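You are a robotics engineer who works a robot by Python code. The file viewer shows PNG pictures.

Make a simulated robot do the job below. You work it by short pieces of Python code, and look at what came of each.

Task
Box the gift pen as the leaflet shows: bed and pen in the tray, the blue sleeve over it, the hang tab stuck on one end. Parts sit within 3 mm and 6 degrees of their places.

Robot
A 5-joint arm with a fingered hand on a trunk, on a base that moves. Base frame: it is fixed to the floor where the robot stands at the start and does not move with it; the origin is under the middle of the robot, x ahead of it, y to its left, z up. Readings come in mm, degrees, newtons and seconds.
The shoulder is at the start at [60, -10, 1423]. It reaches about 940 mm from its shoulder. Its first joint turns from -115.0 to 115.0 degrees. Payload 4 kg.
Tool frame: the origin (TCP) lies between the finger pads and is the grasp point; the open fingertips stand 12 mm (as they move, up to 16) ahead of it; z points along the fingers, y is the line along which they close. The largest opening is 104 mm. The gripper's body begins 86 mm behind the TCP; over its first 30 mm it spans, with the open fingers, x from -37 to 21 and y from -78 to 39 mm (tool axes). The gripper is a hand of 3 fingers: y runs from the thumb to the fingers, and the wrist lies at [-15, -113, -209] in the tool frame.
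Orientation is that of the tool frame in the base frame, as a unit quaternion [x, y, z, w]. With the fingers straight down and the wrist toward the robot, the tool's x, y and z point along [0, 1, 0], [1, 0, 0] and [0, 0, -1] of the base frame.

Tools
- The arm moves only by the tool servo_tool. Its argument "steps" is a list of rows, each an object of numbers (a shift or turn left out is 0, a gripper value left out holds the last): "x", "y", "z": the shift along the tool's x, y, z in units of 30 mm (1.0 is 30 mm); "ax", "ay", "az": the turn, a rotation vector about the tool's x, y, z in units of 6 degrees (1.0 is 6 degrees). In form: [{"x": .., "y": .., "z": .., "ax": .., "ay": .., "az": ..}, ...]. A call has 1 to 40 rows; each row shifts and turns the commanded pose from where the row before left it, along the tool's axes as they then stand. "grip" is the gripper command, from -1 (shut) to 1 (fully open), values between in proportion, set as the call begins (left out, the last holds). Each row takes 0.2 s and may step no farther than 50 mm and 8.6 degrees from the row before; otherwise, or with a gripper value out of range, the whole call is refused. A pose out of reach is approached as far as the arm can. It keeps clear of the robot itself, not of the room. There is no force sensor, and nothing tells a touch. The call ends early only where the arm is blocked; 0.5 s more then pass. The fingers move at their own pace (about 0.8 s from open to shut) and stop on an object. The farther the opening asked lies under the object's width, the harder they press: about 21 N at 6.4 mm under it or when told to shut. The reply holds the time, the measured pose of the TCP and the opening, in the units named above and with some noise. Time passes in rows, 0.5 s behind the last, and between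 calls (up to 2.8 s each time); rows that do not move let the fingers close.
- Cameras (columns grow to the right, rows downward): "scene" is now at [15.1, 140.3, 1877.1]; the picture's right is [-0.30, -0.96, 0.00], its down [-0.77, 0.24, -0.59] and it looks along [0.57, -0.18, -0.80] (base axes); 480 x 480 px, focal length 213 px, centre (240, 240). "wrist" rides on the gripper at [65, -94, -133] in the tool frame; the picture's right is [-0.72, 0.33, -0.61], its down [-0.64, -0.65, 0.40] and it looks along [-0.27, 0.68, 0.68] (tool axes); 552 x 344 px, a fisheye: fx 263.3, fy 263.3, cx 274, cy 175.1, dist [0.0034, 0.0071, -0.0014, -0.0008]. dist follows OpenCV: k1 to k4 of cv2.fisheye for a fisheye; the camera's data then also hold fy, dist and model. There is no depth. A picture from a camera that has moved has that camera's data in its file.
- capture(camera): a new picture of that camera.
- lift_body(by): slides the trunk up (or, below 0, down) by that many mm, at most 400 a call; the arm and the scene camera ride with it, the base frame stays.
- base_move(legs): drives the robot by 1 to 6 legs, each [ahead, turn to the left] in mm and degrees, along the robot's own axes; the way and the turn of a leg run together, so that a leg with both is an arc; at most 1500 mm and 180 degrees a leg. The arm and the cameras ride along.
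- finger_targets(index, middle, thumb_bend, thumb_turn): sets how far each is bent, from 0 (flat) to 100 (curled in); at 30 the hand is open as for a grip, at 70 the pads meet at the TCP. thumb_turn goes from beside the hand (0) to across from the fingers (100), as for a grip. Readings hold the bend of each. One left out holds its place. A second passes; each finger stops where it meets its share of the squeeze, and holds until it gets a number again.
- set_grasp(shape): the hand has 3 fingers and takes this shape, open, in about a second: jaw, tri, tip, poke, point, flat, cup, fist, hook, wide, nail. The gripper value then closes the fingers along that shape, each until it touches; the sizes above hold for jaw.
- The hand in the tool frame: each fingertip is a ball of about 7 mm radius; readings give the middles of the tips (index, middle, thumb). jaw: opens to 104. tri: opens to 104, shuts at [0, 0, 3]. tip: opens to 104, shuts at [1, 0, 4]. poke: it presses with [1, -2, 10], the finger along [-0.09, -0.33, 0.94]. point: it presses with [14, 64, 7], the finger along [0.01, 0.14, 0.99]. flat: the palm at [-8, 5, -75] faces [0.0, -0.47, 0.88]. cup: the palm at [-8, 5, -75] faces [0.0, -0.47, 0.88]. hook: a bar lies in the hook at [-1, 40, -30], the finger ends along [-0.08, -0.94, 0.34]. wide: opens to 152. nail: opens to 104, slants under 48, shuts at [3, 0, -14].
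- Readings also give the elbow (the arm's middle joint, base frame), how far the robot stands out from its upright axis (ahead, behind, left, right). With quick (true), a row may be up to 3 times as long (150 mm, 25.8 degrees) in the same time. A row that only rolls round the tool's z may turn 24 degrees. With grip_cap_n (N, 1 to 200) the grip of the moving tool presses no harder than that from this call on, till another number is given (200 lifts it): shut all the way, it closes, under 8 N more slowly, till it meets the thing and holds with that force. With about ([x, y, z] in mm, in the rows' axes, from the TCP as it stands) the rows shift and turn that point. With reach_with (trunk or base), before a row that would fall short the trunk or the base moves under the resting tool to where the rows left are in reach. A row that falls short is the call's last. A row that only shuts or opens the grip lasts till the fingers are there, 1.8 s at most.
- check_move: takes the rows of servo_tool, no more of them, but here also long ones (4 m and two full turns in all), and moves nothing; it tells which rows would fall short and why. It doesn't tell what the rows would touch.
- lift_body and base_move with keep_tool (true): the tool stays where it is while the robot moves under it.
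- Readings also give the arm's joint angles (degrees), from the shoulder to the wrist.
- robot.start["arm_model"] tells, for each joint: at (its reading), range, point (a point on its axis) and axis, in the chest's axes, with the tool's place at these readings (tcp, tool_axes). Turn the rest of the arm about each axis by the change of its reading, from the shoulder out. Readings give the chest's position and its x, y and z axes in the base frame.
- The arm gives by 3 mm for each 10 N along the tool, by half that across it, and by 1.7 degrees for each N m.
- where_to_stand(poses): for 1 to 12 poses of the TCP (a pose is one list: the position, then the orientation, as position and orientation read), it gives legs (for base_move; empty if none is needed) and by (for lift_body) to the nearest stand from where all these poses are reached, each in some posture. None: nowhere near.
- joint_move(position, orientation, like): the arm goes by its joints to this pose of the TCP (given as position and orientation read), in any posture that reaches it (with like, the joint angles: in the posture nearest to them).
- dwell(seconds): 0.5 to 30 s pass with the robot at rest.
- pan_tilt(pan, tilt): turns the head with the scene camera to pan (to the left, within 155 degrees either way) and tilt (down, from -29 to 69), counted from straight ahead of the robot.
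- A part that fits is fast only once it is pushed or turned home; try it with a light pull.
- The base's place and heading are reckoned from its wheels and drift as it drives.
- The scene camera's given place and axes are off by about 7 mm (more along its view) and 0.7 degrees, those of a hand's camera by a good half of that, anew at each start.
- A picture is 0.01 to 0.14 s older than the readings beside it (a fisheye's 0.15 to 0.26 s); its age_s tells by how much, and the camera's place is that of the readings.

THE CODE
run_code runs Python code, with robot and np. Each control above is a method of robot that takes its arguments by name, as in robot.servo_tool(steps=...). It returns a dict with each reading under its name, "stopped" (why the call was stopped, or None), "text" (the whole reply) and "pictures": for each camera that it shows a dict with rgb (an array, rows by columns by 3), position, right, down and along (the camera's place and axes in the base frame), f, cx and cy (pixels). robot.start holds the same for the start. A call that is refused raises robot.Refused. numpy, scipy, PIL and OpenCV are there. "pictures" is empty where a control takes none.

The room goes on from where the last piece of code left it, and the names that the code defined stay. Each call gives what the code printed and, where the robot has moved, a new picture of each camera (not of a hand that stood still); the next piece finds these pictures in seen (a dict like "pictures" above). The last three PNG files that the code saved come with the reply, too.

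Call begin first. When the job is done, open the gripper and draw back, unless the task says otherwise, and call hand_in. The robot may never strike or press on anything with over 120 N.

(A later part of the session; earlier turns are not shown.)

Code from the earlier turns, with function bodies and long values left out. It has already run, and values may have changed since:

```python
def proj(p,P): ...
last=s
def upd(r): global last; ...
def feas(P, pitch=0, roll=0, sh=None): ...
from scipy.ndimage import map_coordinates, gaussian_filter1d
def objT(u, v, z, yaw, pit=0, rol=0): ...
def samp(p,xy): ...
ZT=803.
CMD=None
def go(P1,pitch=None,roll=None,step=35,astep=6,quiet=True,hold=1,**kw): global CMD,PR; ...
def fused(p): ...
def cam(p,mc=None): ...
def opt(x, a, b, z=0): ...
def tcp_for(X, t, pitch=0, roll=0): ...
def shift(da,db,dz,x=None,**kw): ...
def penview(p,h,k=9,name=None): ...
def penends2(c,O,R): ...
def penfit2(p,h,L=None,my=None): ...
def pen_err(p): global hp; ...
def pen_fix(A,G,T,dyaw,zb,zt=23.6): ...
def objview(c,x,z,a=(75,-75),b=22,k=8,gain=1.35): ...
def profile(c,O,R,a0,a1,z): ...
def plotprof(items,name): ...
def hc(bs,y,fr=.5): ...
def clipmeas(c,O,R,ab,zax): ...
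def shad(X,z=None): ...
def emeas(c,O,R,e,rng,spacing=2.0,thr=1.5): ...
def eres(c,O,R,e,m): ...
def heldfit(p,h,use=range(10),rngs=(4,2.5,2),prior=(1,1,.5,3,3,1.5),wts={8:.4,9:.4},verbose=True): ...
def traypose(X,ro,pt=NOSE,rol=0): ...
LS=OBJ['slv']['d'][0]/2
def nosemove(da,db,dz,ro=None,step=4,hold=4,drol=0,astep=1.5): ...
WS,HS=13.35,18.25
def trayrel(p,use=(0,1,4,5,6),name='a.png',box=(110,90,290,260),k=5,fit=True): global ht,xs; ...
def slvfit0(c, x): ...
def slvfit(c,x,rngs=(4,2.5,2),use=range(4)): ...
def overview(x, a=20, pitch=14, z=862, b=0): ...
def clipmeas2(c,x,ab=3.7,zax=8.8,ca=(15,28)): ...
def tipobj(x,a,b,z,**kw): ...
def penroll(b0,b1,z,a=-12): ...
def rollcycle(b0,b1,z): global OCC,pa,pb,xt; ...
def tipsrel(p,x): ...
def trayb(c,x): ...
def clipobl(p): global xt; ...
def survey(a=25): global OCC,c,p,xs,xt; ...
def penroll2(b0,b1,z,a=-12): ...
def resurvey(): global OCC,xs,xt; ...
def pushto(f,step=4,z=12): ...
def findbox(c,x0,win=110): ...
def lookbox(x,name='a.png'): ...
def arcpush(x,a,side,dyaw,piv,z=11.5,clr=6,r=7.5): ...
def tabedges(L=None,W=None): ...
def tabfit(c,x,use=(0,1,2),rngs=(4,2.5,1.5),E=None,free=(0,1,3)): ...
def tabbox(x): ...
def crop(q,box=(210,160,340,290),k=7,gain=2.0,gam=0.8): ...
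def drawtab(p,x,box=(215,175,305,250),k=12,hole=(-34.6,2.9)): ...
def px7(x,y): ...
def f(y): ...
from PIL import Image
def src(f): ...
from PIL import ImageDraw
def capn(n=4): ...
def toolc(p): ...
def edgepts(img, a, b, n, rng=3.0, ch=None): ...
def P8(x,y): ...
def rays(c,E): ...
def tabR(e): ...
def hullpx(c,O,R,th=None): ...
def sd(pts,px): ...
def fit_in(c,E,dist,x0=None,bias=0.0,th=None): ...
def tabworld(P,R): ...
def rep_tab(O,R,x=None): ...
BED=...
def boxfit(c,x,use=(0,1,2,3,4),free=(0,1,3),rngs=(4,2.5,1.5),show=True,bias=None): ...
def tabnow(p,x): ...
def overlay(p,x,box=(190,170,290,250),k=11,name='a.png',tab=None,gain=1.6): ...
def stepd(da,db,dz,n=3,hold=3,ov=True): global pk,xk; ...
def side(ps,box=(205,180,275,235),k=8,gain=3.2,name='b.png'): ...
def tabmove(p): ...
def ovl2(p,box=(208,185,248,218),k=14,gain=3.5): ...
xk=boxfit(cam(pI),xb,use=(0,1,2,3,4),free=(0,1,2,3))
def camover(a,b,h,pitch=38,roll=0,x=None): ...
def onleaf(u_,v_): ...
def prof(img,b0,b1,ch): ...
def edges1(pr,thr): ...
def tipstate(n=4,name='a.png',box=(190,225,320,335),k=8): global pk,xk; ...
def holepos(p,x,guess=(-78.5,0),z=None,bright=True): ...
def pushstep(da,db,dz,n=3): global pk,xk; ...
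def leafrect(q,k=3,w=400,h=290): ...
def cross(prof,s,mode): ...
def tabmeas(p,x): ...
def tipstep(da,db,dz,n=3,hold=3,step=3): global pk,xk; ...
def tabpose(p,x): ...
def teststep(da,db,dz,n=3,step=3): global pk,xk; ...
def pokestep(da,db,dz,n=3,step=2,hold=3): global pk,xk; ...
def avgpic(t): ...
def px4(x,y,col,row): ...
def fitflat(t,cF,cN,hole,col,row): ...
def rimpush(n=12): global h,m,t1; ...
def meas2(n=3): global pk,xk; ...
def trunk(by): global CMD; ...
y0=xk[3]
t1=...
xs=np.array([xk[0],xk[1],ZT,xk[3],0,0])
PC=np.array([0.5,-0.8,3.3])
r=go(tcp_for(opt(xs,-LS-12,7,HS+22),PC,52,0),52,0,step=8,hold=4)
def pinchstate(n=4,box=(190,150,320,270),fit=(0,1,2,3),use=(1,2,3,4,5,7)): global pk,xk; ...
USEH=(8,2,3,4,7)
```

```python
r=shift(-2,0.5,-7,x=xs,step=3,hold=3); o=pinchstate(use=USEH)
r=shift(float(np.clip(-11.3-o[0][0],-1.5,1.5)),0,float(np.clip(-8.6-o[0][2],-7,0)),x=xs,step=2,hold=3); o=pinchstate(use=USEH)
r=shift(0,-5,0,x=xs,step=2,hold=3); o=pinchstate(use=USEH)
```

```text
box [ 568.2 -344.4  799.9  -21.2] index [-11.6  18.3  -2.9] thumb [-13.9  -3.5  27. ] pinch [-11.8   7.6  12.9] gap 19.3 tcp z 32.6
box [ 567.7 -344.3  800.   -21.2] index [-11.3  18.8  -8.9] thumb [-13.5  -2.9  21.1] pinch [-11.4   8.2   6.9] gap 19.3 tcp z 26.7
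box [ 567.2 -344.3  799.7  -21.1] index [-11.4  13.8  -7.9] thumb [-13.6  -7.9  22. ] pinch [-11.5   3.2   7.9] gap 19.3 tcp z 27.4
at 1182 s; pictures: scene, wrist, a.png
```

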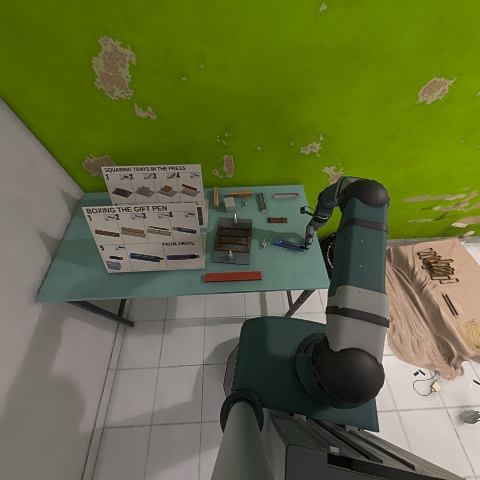

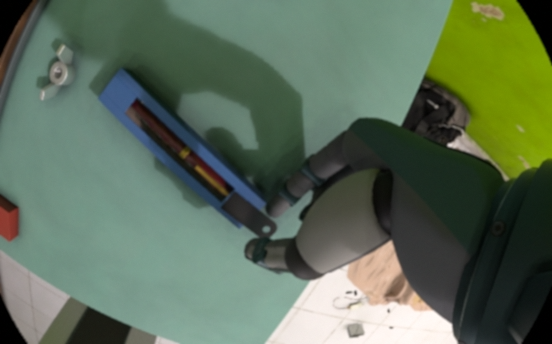

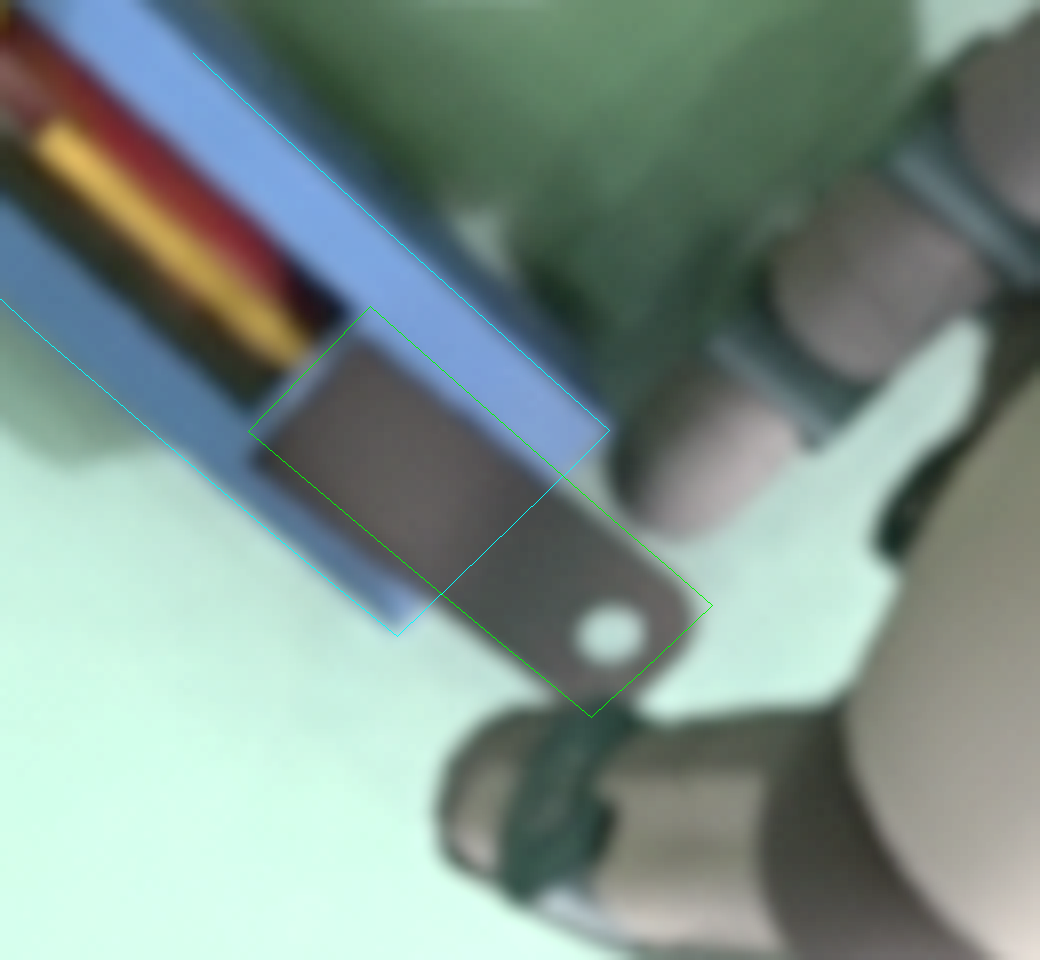

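```python
r=shift(0.5,-5.5,-0.8,x=xs,step=1.5,hold=3); o=pinchstate(use=USEH); seq=[pk]
for g in (-0.68,-0.76):
    r=go(CMD[0],PR[0],PR[1],hold=6,grip=g,grip_cap_n=4); r=upd(robot.dwell(seconds=0.8)); print(r['fingertips']); o=pinchstate(use=USEH); seq.append(pk)
side(seq,box=(205,175,300,260),k=6,gain=1.8,name='b.png')
```

```text
box [ 567.9 -344.5  799.8  -21.2] index [-10.6   8.5  -9.4] thumb [-12.8 -13.3  20.5] pinch [-10.7  -2.2   6.4] gap 19.3 tcp z 26.0
[[0.2, 14.6, 3.4], [-9.3, -3.3, -47.1], [0.4, -16.4, 3.3]]
box [ 567.9 -344.7  800.   -21.2] index [-10.7   7.1  -6. ] thumb [-11.  -11.9  18.5] pinch [-10.6  -2.3   6.2] gap 18.2 tcp z 25.9
[[0.7, 12.7, 3.9], [-9.3, -3.3, -47.1], [-0.3, -13.8, 3.9]]
box [ 567.7 -344.5  799.8  -21.7] index [-10.3   6.4  -4.7] thumb [-11.8  -9.9  16.2] pinch [-10.7  -1.4   6.3] gap 14.1 tcp z 25.9
at 1193 s; pictures: scene, wrist, a.png, b.png
```

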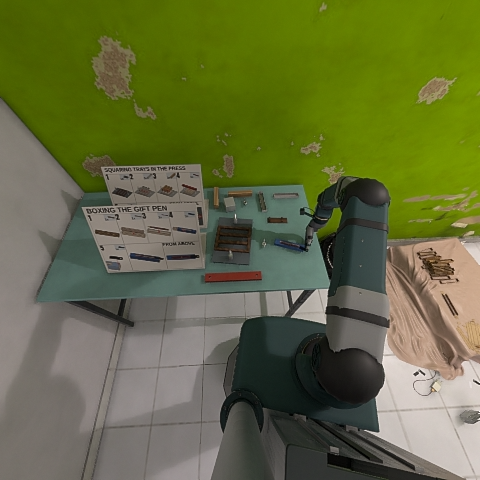

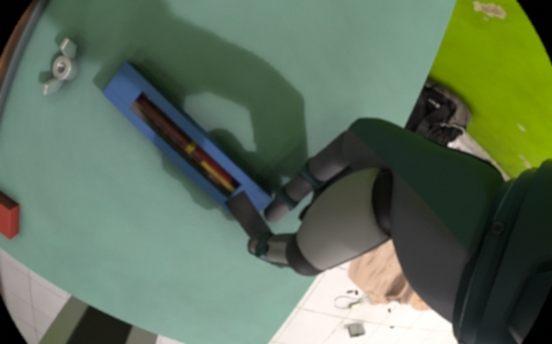

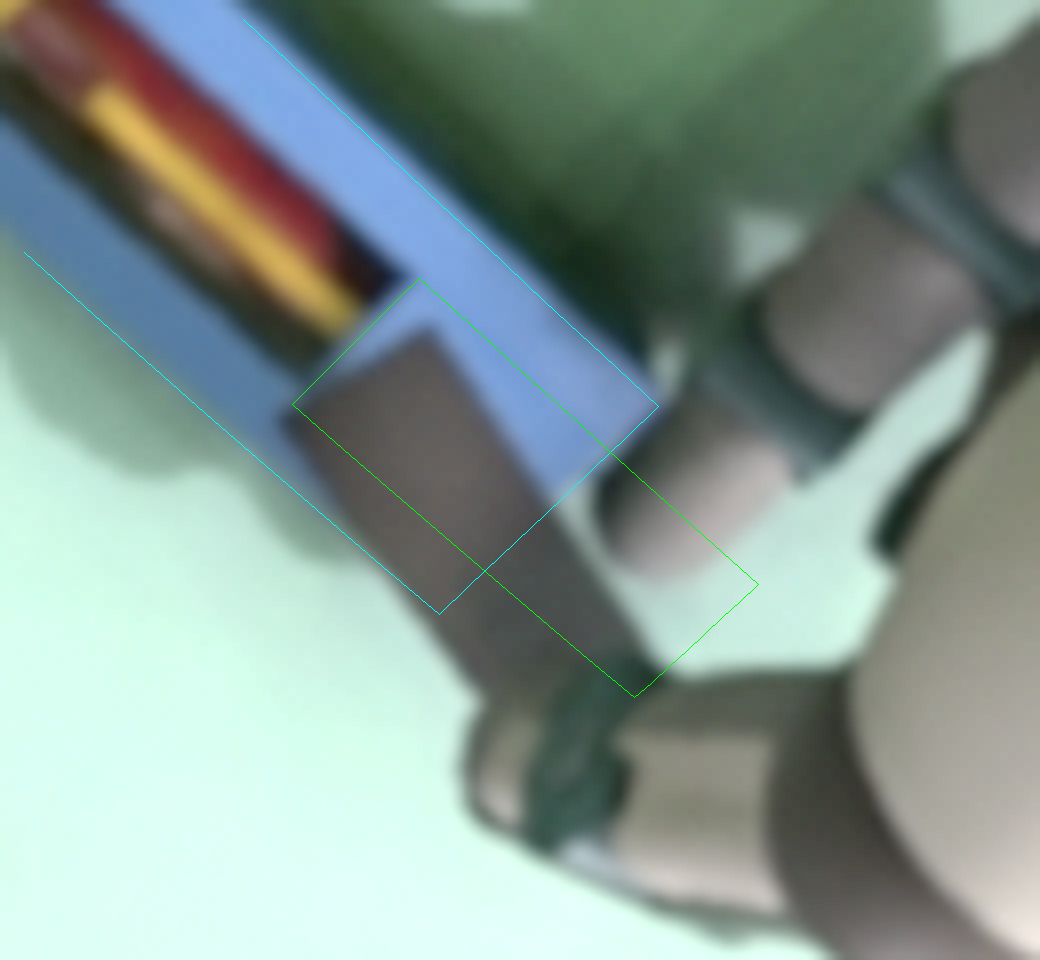

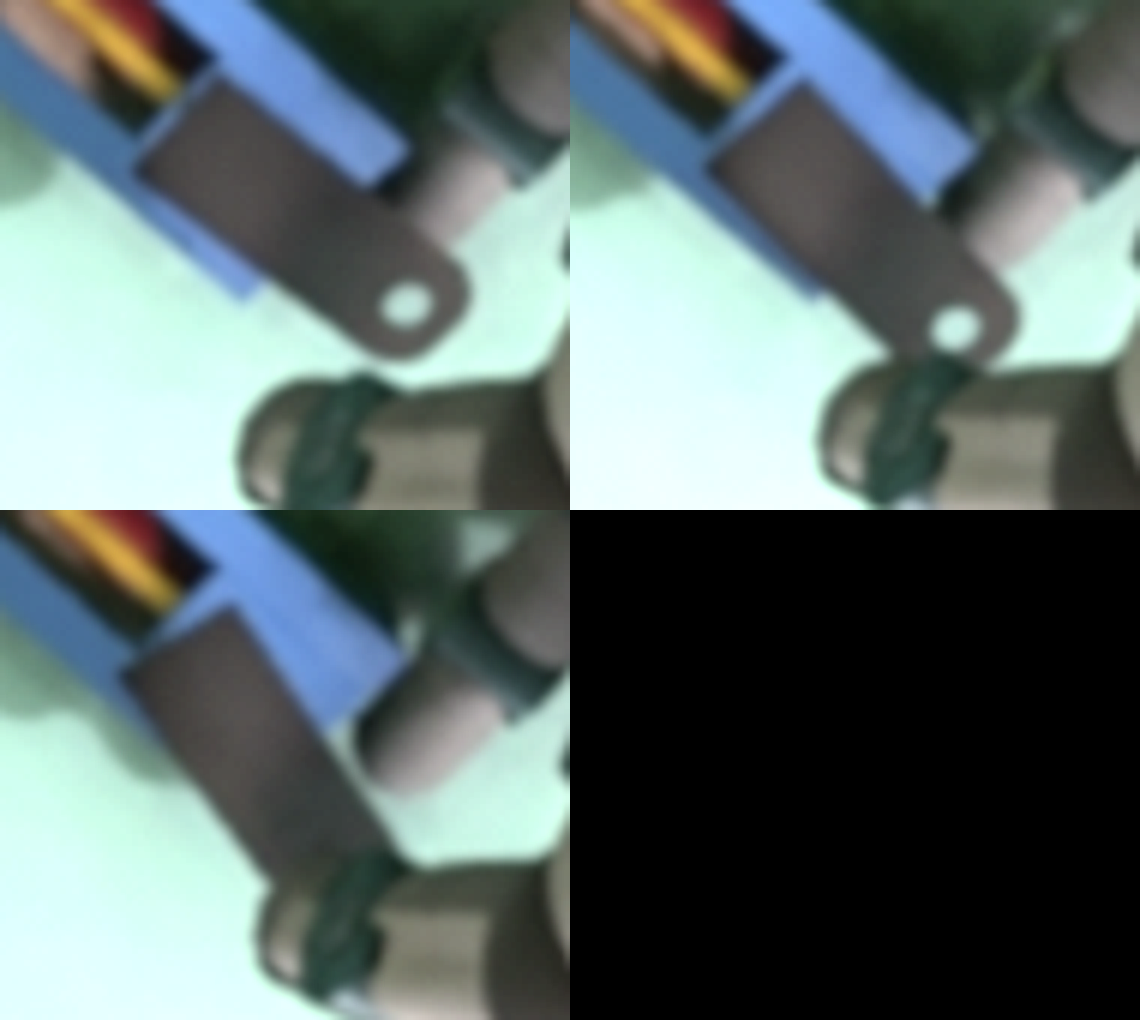

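```python
r=shift(-1.5,5,0,x=xs,step=1.5,hold=0); r=shift(-2,2,25,x=xs,step=5,hold=0)
r=shift(-25,0,15,x=xs,step=10,hold=0)
r=go(CMD[0],PR[0],PR[1],hold=3,grip=0.15,grip_cap_n=20); r=upd(robot.dwell(seconds=1)); TI=np.array(r['fingertips'][2],float); print(r['fingertips'])
xs=np.array([xk[0],xk[1],ZT,xk[3],0,0])
r=go(tcp_for(opt(xs,-LS-38,-18,HS+40),TI,3,0),3,0,step=12,astep=4,hold=0)
r=go(tcp_for(opt(xs,-LS-36,-18,HS+12),TI,3,0),3,0,step=8,hold=4)
def tabfull(p,x,t0,show=True):
    # t=(a of hole beyond end, b of hole, yaw>0 outer end far)
    c_=cam(p); O_,R_=objT(*x); t=np.array(t0,float); z=HS+0.7
    def pts(t,l,w):
        ps=np.radians(t[2]); A_=-LS-t[0]+l*np.cos(ps)+w*np.sin(ps); B_=t[1]-l*np.sin(ps)+w*np.cos(ps); return A_,B_
    def S(A_,B_): return samp(c_,proj(c_,O_+np.stack([A_,-B_,0*A_+z],-1)@R_.T)).astype(float)@[0,0.4,0.6]
    for it in range(3):
        hp_=holepos(p,x,guess=(-LS-t[0],t[1])); t[:2]=hp_[:2]
        L_=[];W_=[]
        for l in (20,24,28,31):
            ed=[]
            for sg in (-1,1):
                s=np.arange(7.65-3.5,7.65+3.5,0.1); l_,w_=np.meshgrid(np.arange(l-2,l+2,0.5),s*sg); pr=S(*pts(t,l_,w_)).mean(1)
                if gaussian_filter1d(pr,3,order=1).max()>0.6: ed.append(sg*(cross(pr,s,1)-7.85))
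            if ed: L_.append(l); W_.append(np.mean(ed))
        L_=np.array(L_); t[2]-=np.degrees((L_@W_)/(L_@L_))
    A_,B_=pts(t,14.6,0.)
    return t.round(2),dict(cen_in=round(float(A_+LS),2),cen_b=round(float(B_),2))
def tstep(da,db,dz,n=3,step=3,use=(0,1,4,5,2)):
    global pk,xk,tt_,t1,cen
    r=shift(da,db,dz,x=xs,step=step,hold=3)
    pk=capn(n); c_=cam(pk); xk=boxfit(c_,xk,use=use,free=(0,1,2,3),show=False,rngs=(4,2,1.5))
    Pf,Rf=fused(pk); Ob,Rb=objT(*xk); t1=Rb.T@(Pf+Rf@TI-Ob)*[1,-1,1]+[LS,0,-HS]
    tt_,cen=tabfull(pk,xk,tt_)
    print(r['stopped'],'box',xk[:4].round(1),'tip a,b,zc',t1.round(1),'tab',tt_,cen)
def tabview(box=(150,190,290,310),k=8):
    ps=np.radians(tt_[2]); I=Image.fromarray(crop(pk,box=box,k=k,gain=1.5)); D=ImageDraw.Draw(I); c_=cam(pk)
    def ln(P_,col):
        P_=np.array(P_); q=np.vstack([np.linspace(a,b,8) for a,b in zip(P_[:-1],P_[1:])]); D.line([tuple(w) for w in (proj(c_,q)+0.5-box[:2])*k],fill=col)
    ln([opt(xk,a,b,HS) for a,b in ((-20,WS),(-LS,WS),(-LS,-WS),(-20,-WS))],'cyan')
    ln([opt(xk,-LS-tt_[0]+l*np.cos(ps)+w*np.sin(ps),tt_[1]-l*np.sin(ps)+w*np.cos(ps),HS+0.7) for l,w in ((-6.3,7.65),(34.6,7.65),(34.6,-7.65),(-6.3,-7.65),(-6.3,7.65))],'red')
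    I.save('a.png')
tt_=np.array([13.5,-11,-16.]); tstep(0,0,0); tabview()
```

```text
[[0.1, 37.7, 4.9], [-9.3, -3.3, -47.1], [0.6, -38.0, 2.5]]
None box [ 568.8 -344.5  798.8  -21.2] tip a,b,zc [-34.2 -19.1  11.2] tab [ 13.5  -11.27 -14.22] {'cen_in': 0.65, 'cen_b': -7.68}
at 1205 s; pictures: scene, wrist, a.png
```

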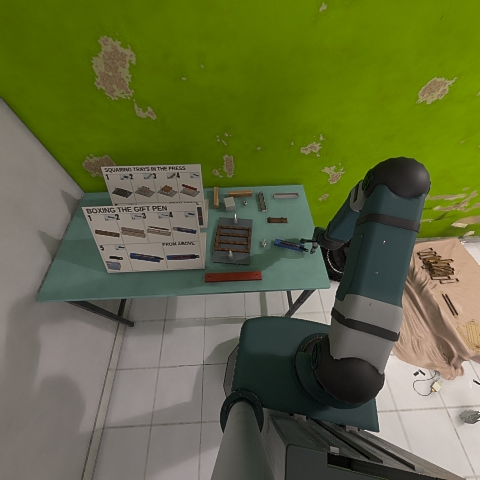

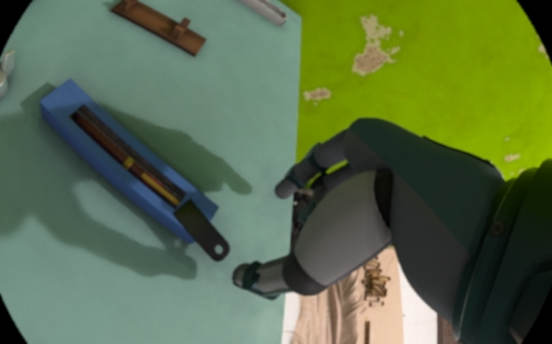

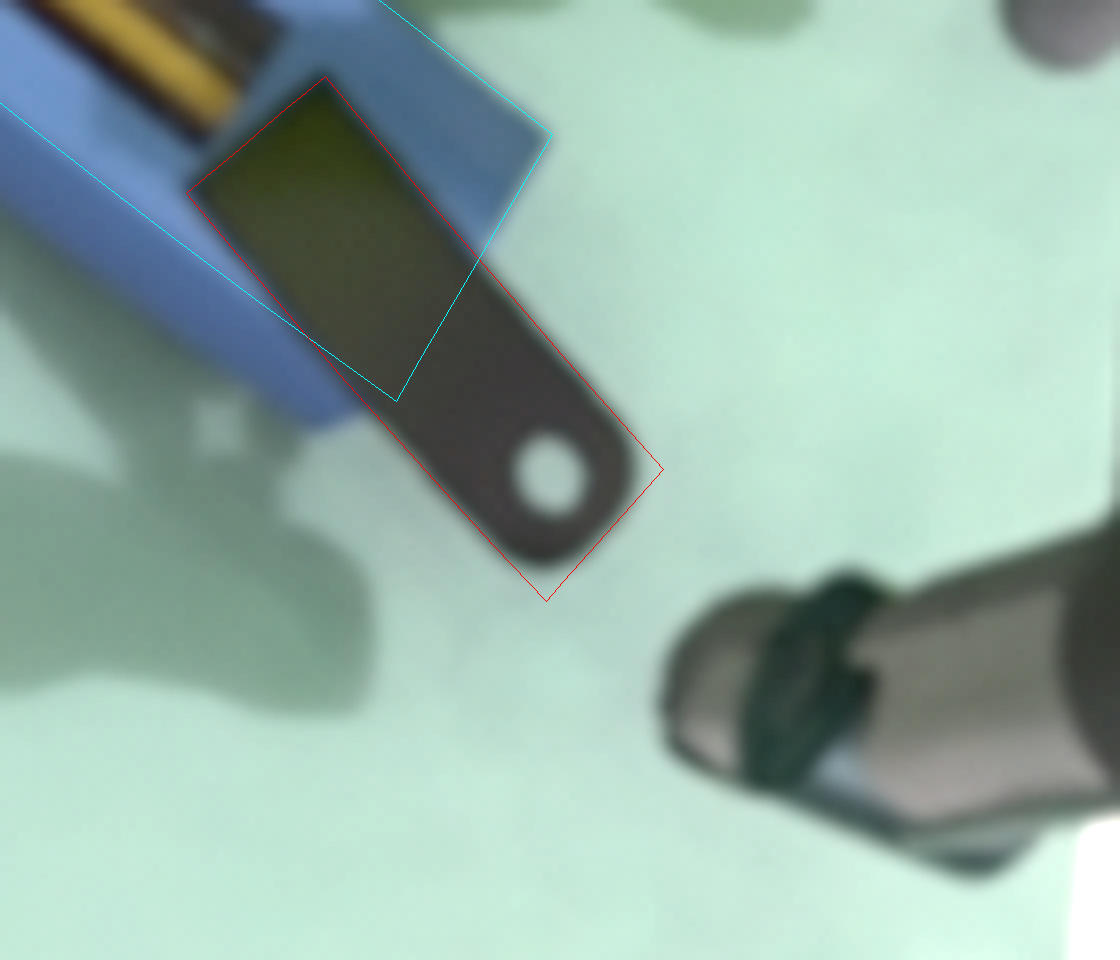

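```python
tstep(2,3.5,-6); tstep(1,0.5,float(np.clip(1.8-t1[2],-4.5,0)))
for i in range(12):
    tstep(0.97,0.25,0)
    if cen['cen_in']>4.2 or abs(tt_[2]+14)>10: break
tabview(box=(160,200,290,310))
```

```text
None box [ 568.5 -344.4  799.5  -21.2] tip a,b,zc [-31.2 -15.4   4.8] tab [ 13.27 -11.19 -14.13] {'cen_in': 0.89, 'cen_b': -7.63}
None box [ 569.  -344.7  799.4  -21.2] tip a,b,zc [-31.1 -15.5   2.3] tab [ 13.32 -11.22 -14.16] {'cen_in': 0.84, 'cen_b': -7.65}
None box [ 568.2 -344.2  799.   -21.3] tip a,b,zc [-29.8 -14.7   2.1] tab [ 13.31 -11.13 -14.06] {'cen_in': 0.85, 'cen_b': -7.58}
None box [ 568.2 -344.5  799.2  -21.3] tip a,b,zc [-28.7 -15.    1.9] tab [ 13.14 -11.19 -14.15] {'cen_in': 1.02, 'cen_b': -7.62}
None box [ 568.2 -344.4  799.1  -21.3] tip a,b,zc [-28.7 -15.    1.9] tab [ 13.2  -11.17 -14.1 ] {'cen_in': 0.96, 'cen_b': -7.61}
None box [ 568.1 -344.8  799.1  -21.3] tip a,b,zc [-27.4 -14.9   2. ] tab [ 12.66 -11.01 -14.18] {'cen_in': 1.5, 'cen_b': -7.43}
None box [ 568.7 -344.4  799.6  -21.3] tip a,b,zc [-26.  -14.2   1.9] tab [ 11.06 -10.47 -13.65] {'cen_in': 3.13, 'cen_b': -7.02}
None box [ 568.3 -344.5  799.2  -21.3] tip a,b,zc [-24.7 -13.4   1.8] tab [  9.51 -10.37 -14.56] {'cen_in': 4.62, 'cen_b': -6.7}
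at 1213 s; pictures: scene, wrist, a.png
```

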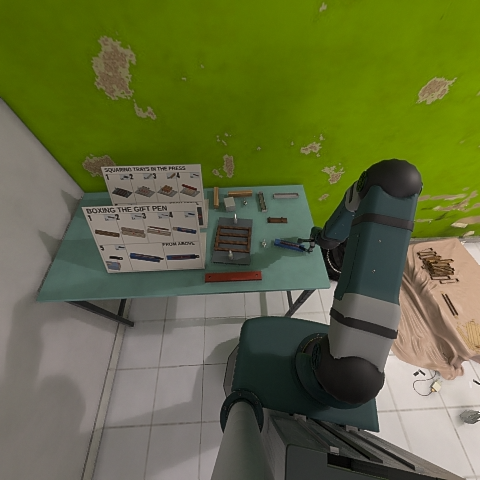

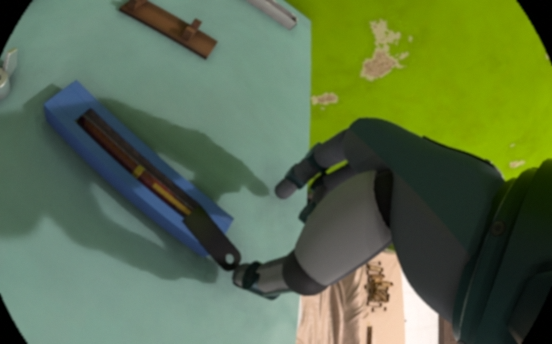

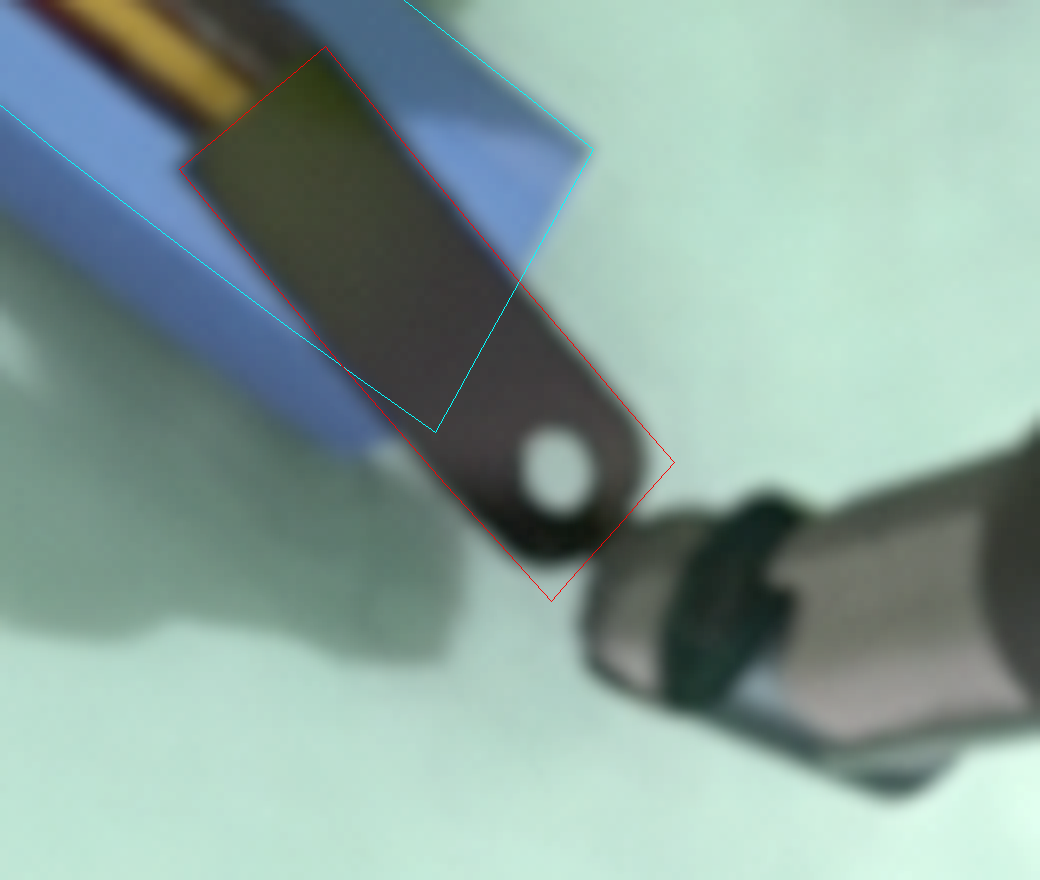

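```python
r=shift(-3,-3,0,x=xs,step=2,hold=0); r=shift(0,-12,7,x=xs,step=4,hold=0); r=shift(26,0,0,x=xs,step=6,hold=0)
tstep(1,1,0)
tstep(float(np.clip(0.5-t1[0],-2,2)),1,float(np.clip(8.6-t1[2],-2,2)))
def rawstep(da,db,dz,n=2):
    global pk,xk,t1
    r=shift(da,db,dz,x=xs,step=2,hold=3)
    pk=capn(n); c_=cam(pk); xk=boxfit(c_,xk,use=(0,1,4,5,2),free=(0,1,3),show=False,rngs=(4,2,1.5))
    Pf,Rf=fused(pk); Ob,Rb=objT(*xk); t1=Rb.T@(Pf+Rf@TI-Ob)*[1,-1,1]+[LS,0,-HS]
    print('box',xk[:4].round(1),'tip',t1.round(1)); return pk
seq=[pk]
for i in range(3):
    rawstep(0,-23.0+2.0*i+1-t1[1] if i==0 else 2.0,0); seq.append(pk)
side(seq,box=(185,215,275,295),k=6,gain=1.6,name='b.png')
```

```text
None box [ 568.6 -344.8  799.   -21.3] tip a,b,zc [ -2.7 -27.    8.9] tab [  9.51  -9.52 -12.93] {'cen_in': 4.72, 'cen_b': -6.25}
None box [ 568.6 -344.4  799.2  -21.3] tip a,b,zc [ -0.8 -26.5   8.7] tab [  8.87  -9.06 -12.29] {'cen_in': 5.4, 'cen_b': -5.95}
box [ 568.1 -343.8  799.2  -21.2] tip [ -1.8 -21.5   8.1]
!! off by [ 2.19  3.79 -1.48]
box [ 568.3 -344.2  799.2  -21.3] tip [ -1.  -19.5   7.9]
box [ 568.9 -344.2  799.2  -21.3] tip [ -1.5 -18.5   8.1]
at 1221 s; pictures: scene, wrist, b.png
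```

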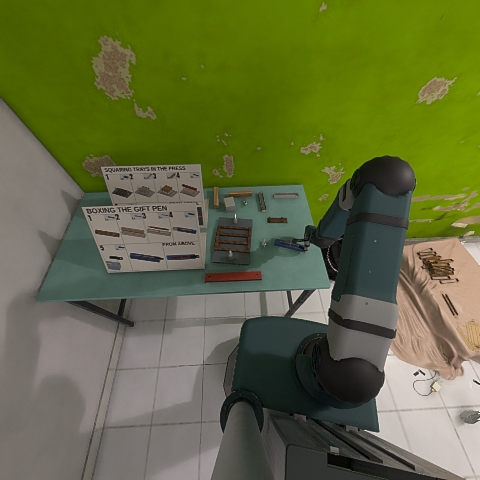

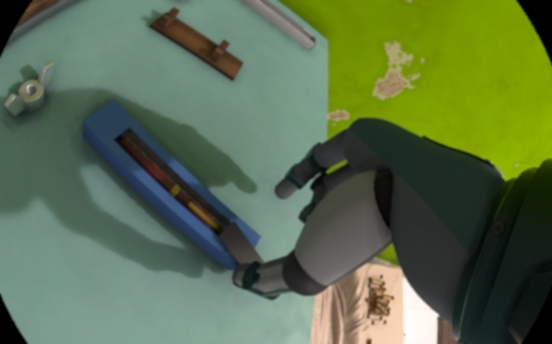

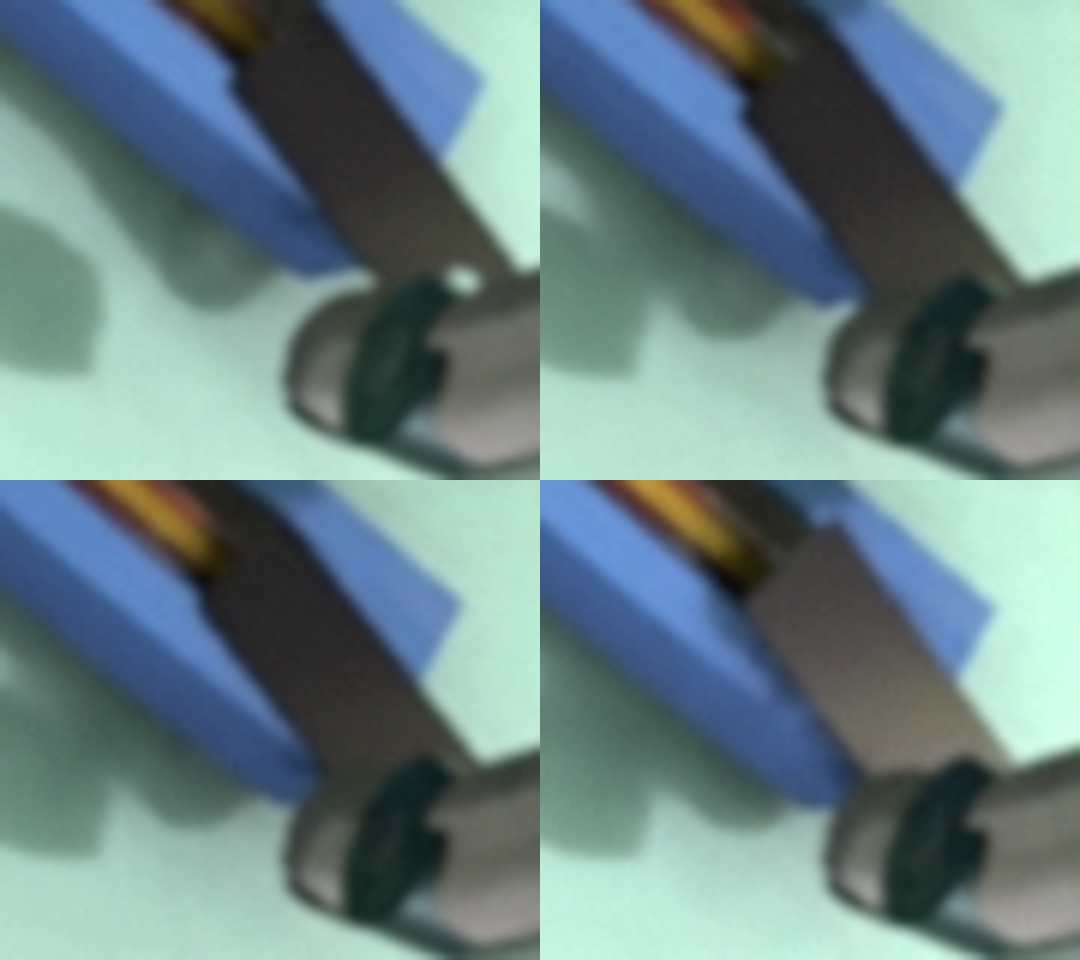

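```python
r=shift(0,-0.3,3,x=xs,step=0.5,hold=1); r=shift(0,-3,3,x=xs,step=1.5,hold=1); r=shift(-12,-8,0,x=xs,step=4,hold=0)
tt_=np.array([9.8,-10.2,-14.]); tstep(0,0,-3); tabview(box=(160,190,290,300))
```

```text
None box [ 568.3 -344.9  799.3  -21.3] tip a,b,zc [-11.5 -29.9  11.3] tab [  9.69  -7.9  -12.25] {'cen_in': 4.58, 'cen_b': -4.8}
at 1226 s; pictures: scene, wrist, a.png
```

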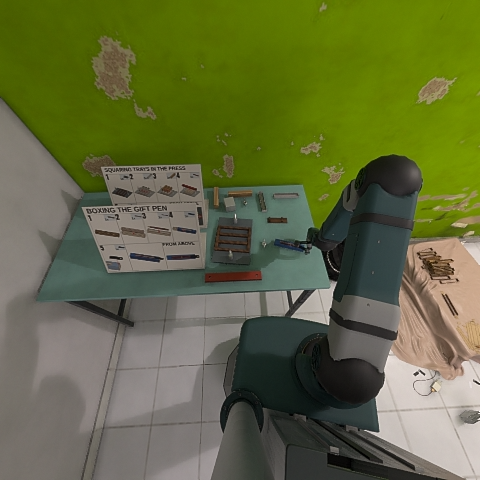

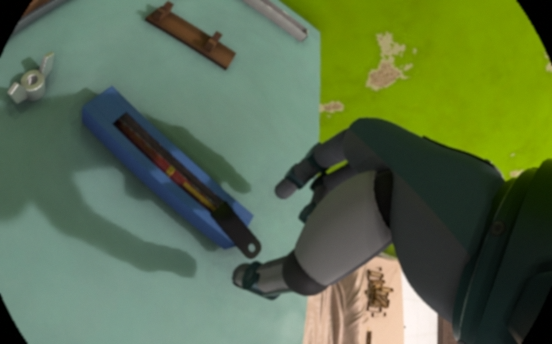

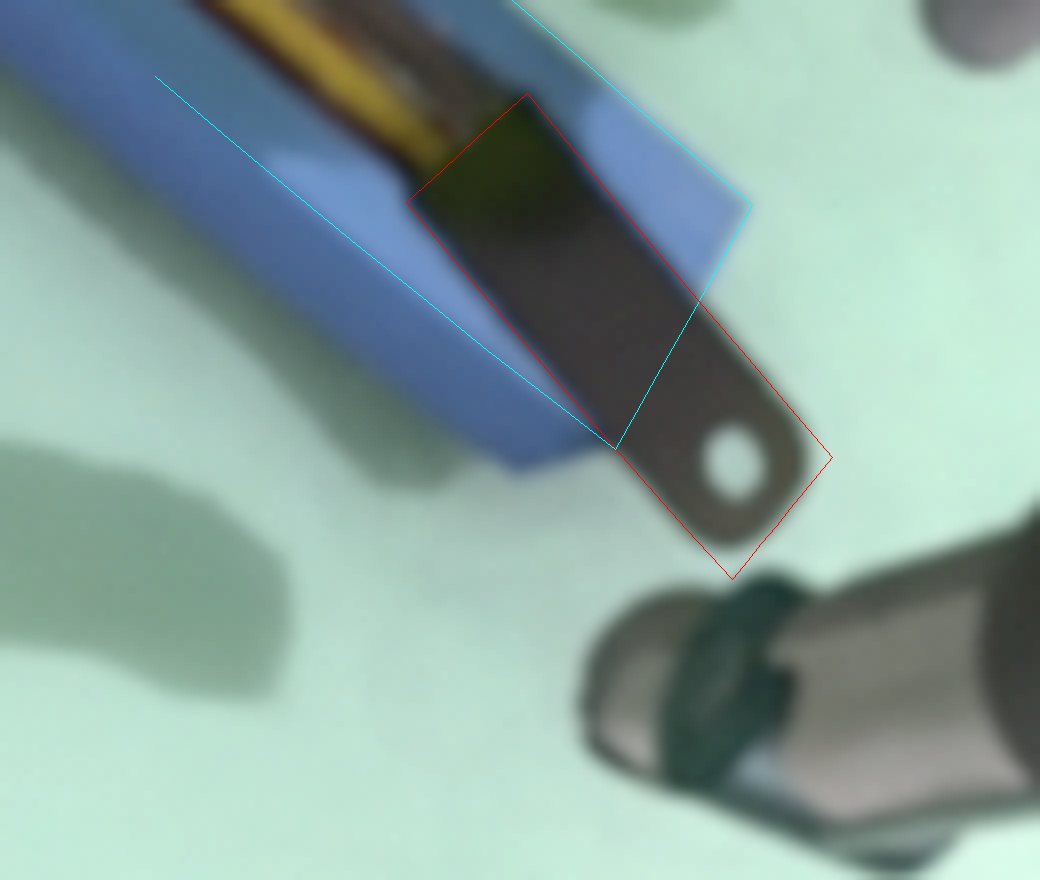

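```python
tstep(0,2,-8); tstep(float(np.clip(-10.8-t1[0],-1.5,1.5)),2,float(np.clip(1.2-t1[2],-3,0)))
for i in range(14):
    tstep(0,1.3 if i<1 else 1.0,0)
    if tt_[2]>-1.5 or cen['cen_in']<2.0: break
tabview(box=(170,200,300,310))
```

```text
None box [ 568.4 -344.4  799.1  -21.3] tip a,b,zc [-11.7 -27.    3.4] tab [  9.62  -7.86 -12.18] {'cen_in': 4.65, 'cen_b': -4.78}
!! off by [ 1.48  2.88 -3.29]
None box [ 568.4 -344.3  799.2  -21.3] tip a,b,zc [-11.  -24.9   0.9] tab [  9.6   -7.83 -12.15] {'cen_in': 4.67, 'cen_b': -4.76}
None box [ 568.2 -344.2  799.   -21.3] tip a,b,zc [-10.7 -23.9   0.9] tab [  9.62  -7.78 -12.12] {'cen_in': 4.65, 'cen_b': -4.72}
None box [ 568.7 -344.9  799.6  -21.3] tip a,b,zc [-10.4 -23.    1.9] tab [  9.65  -7.39 -11.46] {'cen_in': 4.66, 'cen_b': -4.49}
None box [ 568.5 -344.5  799.   -21.3] tip a,b,zc [-11.  -21.7   1.9] tab [ 9.7  -6.03 -9.06] {'cen_in': 4.72, 'cen_b': -3.73}
None box [ 568.1 -344.4  799.3  -21.3] tip a,b,zc [-10.7 -20.8   1.8] tab [ 9.76 -5.02 -7.3 ] {'cen_in': 4.72, 'cen_b': -3.16}
None box [ 568.7 -344.5  798.9  -21.3] tip a,b,zc [-11.3 -19.5   1.7] tab [ 9.85 -3.8  -5.38] {'cen_in': 4.69, 'cen_b': -2.43}
None box [ 568.4 -344.5  799.4  -21.3] tip a,b,zc [-11.  -18.5   1.6] tab [ 9.93 -2.78 -3.87] {'cen_in': 4.64, 'cen_b': -1.8}
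None box [ 568.2 -344.   799.5  -21.3] tip a,b,zc [-10.7 -17.6   1.5] tab [ 9.97 -1.89 -2.35] {'cen_in': 4.62, 'cen_b': -1.29}
None box [ 568.3 -343.9  799.2  -21.2] tip a,b,zc [-11.1 -16.7   1.4] tab [10.14 -0.75 -0.03] {'cen_in': 4.46, 'cen_b': -0.74}
at 1239 s; pictures: scene, wrist, a.png
```

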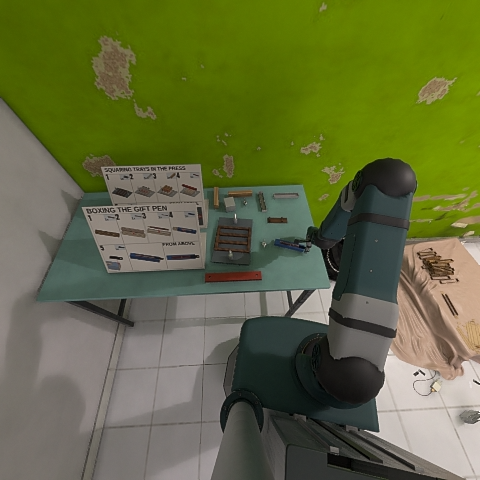

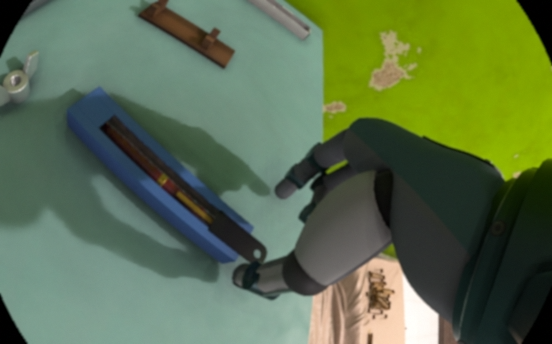

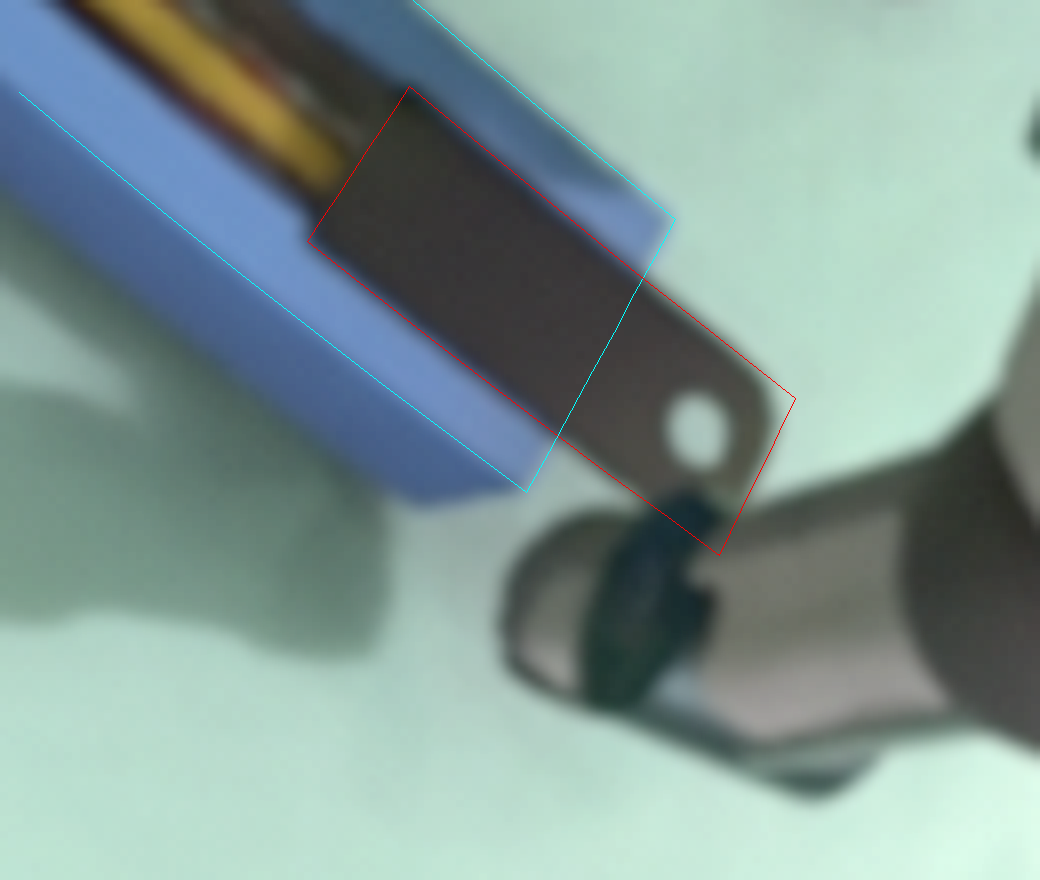

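```python
r=shift(0,-5,0,x=xs,step=2,hold=0); r=shift(0,0,16,x=xs,step=6,hold=0)
xs=np.array([xk[0],xk[1],ZT,xk[3],0,0]); pushstep.h=10.1
r=shift(47,21,0,x=xs,step=8,hold=0)
h,m,t1=teststep(-2,0,-5)
h,m,t1=teststep(-1.5,float(np.clip(-0.6-t1[1],-2,2)),float(np.clip(0.9-(t1[2]-HS-7),-5.5,0)))
for i in range(14):
    zb=t1[2]-HS-7
    h,m,t1=teststep(-1.0 if h[0]<11.3 else -0.6,0,float(np.clip(0.7-zb,-0.4,0.4)) if abs(0.7-zb)>0.5 else 0); pushstep.h=h[0]
    if h[0]>12.3 or abs(h[1])>2.2 or t1[0]+LS<25.8: break
```

```text
None box [ 568.6 -343.9  799.6  -21.2] tip from end 30.0 b -0.8 zb 5.6 hole (9.98, -0.72, 2.36) {'b_end': -1.29, 'yaw': -0.7, 'e': [-1.1, -1.2, -1.3, -1.4]}
None box [ 568.3 -344.3  798.8  -21.3] tip from end 28.4 b 0.1 zb 3.2 hole (10.59, -0.64, 2.41) {'b_end': -1.25, 'yaw': -0.3, 'e': [-1.1, -1.2, -1.2, -1.3]}
None box [ 568.8 -344.7  799.3  -21.2] tip from end 27.6 b -0.5 zb 2.6 hole (10.93, -0.29, 2.38) {'b_end': -0.95, 'yaw': -0.3, 'e': [-0.8, -0.9, -1.0, -1.0]}
None box [ 568.7 -345.6  799.8  -21.2] tip from end 26.6 b -0.8 zb 2.6 hole (11.63, -0.14, 2.41) {'b_end': -0.75, 'yaw': -0.0, 'e': [-0.7, -0.7, -0.8, -0.7]}
None box [ 569.  -345.6  798.6  -21.3] tip from end 26.6 b -0.5 zb 2.3 hole (11.83, -0.02, 2.33) {'b_end': -0.67, 'yaw': 0.1, 'e': [-0.7, -0.7, -0.7, -0.7]}
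None box [ 567.8 -345.   798.6  -21.2] tip from end 26.5 b -0.0 zb 2.9 hole (12.0, -0.1, 2.37) {'b_end': -0.69, 'yaw': 0.1, 'e': [-0.7, -0.7, -0.7, -0.7]}
None box [ 568.4 -345.3  799.8  -21.2] tip from end 26.0 b -0.2 zb 2.1 hole (12.11, -0.12, 2.3) {'b_end': -0.73, 'yaw': 0.3, 'e': [-0.8, -0.7, -0.8, -0.7]}
None box [ 568.6 -344.9  798.8  -21.2] tip from end 25.3 b -0.1 zb 2.8 hole (12.26, -0.22, 2.39) {'b_end': -0.82, 'yaw': 0.1, 'e': [-0.9, -0.9, -0.8, -0.8]}
at 1251 s; pictures: scene, wrist
```

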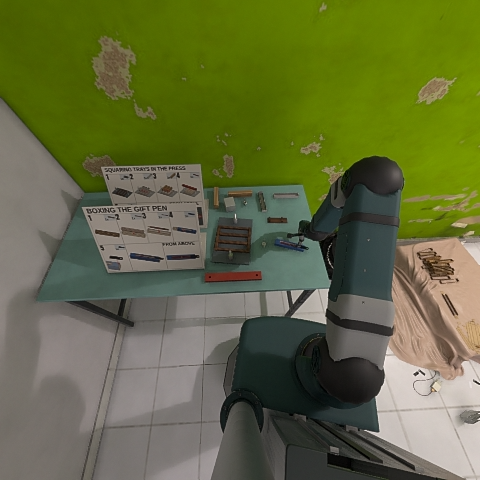

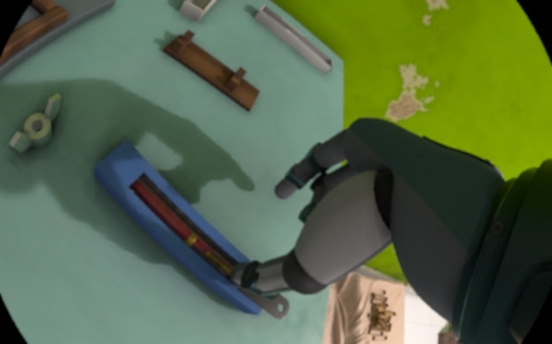

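```python
h,m,t1=teststep(1.3,0,1.0); h,m,t1=teststep(0.6,0,1.5); h,m,t1=teststep(0.5,0,2); h,m,t1=teststep(0.5,0,3)
r=shift(0,0,25,x=xs,step=8,hold=0)
xs=np.array([xk[0],xk[1],ZT,xk[3],0,0])
r=go(CMD[0],PR[0],PR[1],hold=4,grip=-0.55,grip_cap_n=20); r=upd(robot.dwell(seconds=1)); print(r['finger_gap'],r['fingertips'])
for ro in (0,3,6):
    P_=tcp_for(opt(xs,-LS-10.5,0,HS),PC,4,ro); R_=objT(*xs)[1].T@feas(P_,4,ro); print(ro,'yaw',np.degrees(np.arctan2(R_[1,0],R_[0,0])).round(1),'slope',np.degrees(np.arcsin(R_[2,0])).round(1))
r=go(tcp_for(opt(xs,-LS-12.5,0,HS+30),PC,4,3),4,3,step=12,astep=4,hold=0)
r=go(tcp_for(opt(xs,-LS-12.5,0,HS+14),PC,4,3),4,3,step=6,hold=4)
USEV=(0,1,4,5,3)
o=pinchstate(use=USEV,box=(190,160,320,275)); print(holepos(pk,xk,guess=(-LS-12.3,0)))
```

```text
None box [ 567.8 -344.8  798.7  -21.2] tip from end 26.3 b -0.1 zb 2.8 hole (12.01, -0.3, 2.34) {'b_end': -0.86, 'yaw': 0.4, 'e': [-1.0, -1.0, -0.9, -0.8]}
None box [ 568.5 -344.7  799.4  -21.2] tip from end 27.5 b -0.4 zb 1.6 hole (11.73, -0.27, 2.32) {'b_end': -0.86, 'yaw': -0.0, 'e': [-0.8, -0.9, -0.9, -0.9]}
None box [ 568.  -344.5  799.3  -21.3] tip from end 28.0 b -0.4 zb 2.7 hole (12.11, -0.18, 2.46) {'b_end': -0.8, 'yaw': 0.3, 'e': [-0.9, -0.8, -0.9, -0.7]}
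None box [ 568.7 -345.2  800.   -21.2] tip from end 28.8 b -1.5 zb 4.8 hole (11.92, -0.12, 2.33) {'b_end': -0.8, 'yaw': 0.3, 'e': [-0.9, -0.9, -0.9, -0.8]}
22.5 [[-0.2, 18.1, 3.6], [-9.3, -3.3, -47.1], [0.0, -20.0, 3.2]]
0 yaw 1.5 slope 0.0
3 yaw -1.2 slope 1.6
6 yaw -4.0 slope 3.3
box [ 568.2 -345.1  799.6  -21.2] index [-10.8  19.   11.3] thumb [ -9.7 -19.   14.2] pinch [-9.6  0.2 12.8] gap 22.5 tcp z 34.1
(12.23, 0.06, 2.7)
at 1262 s; pictures: scene, wrist, a.png
```

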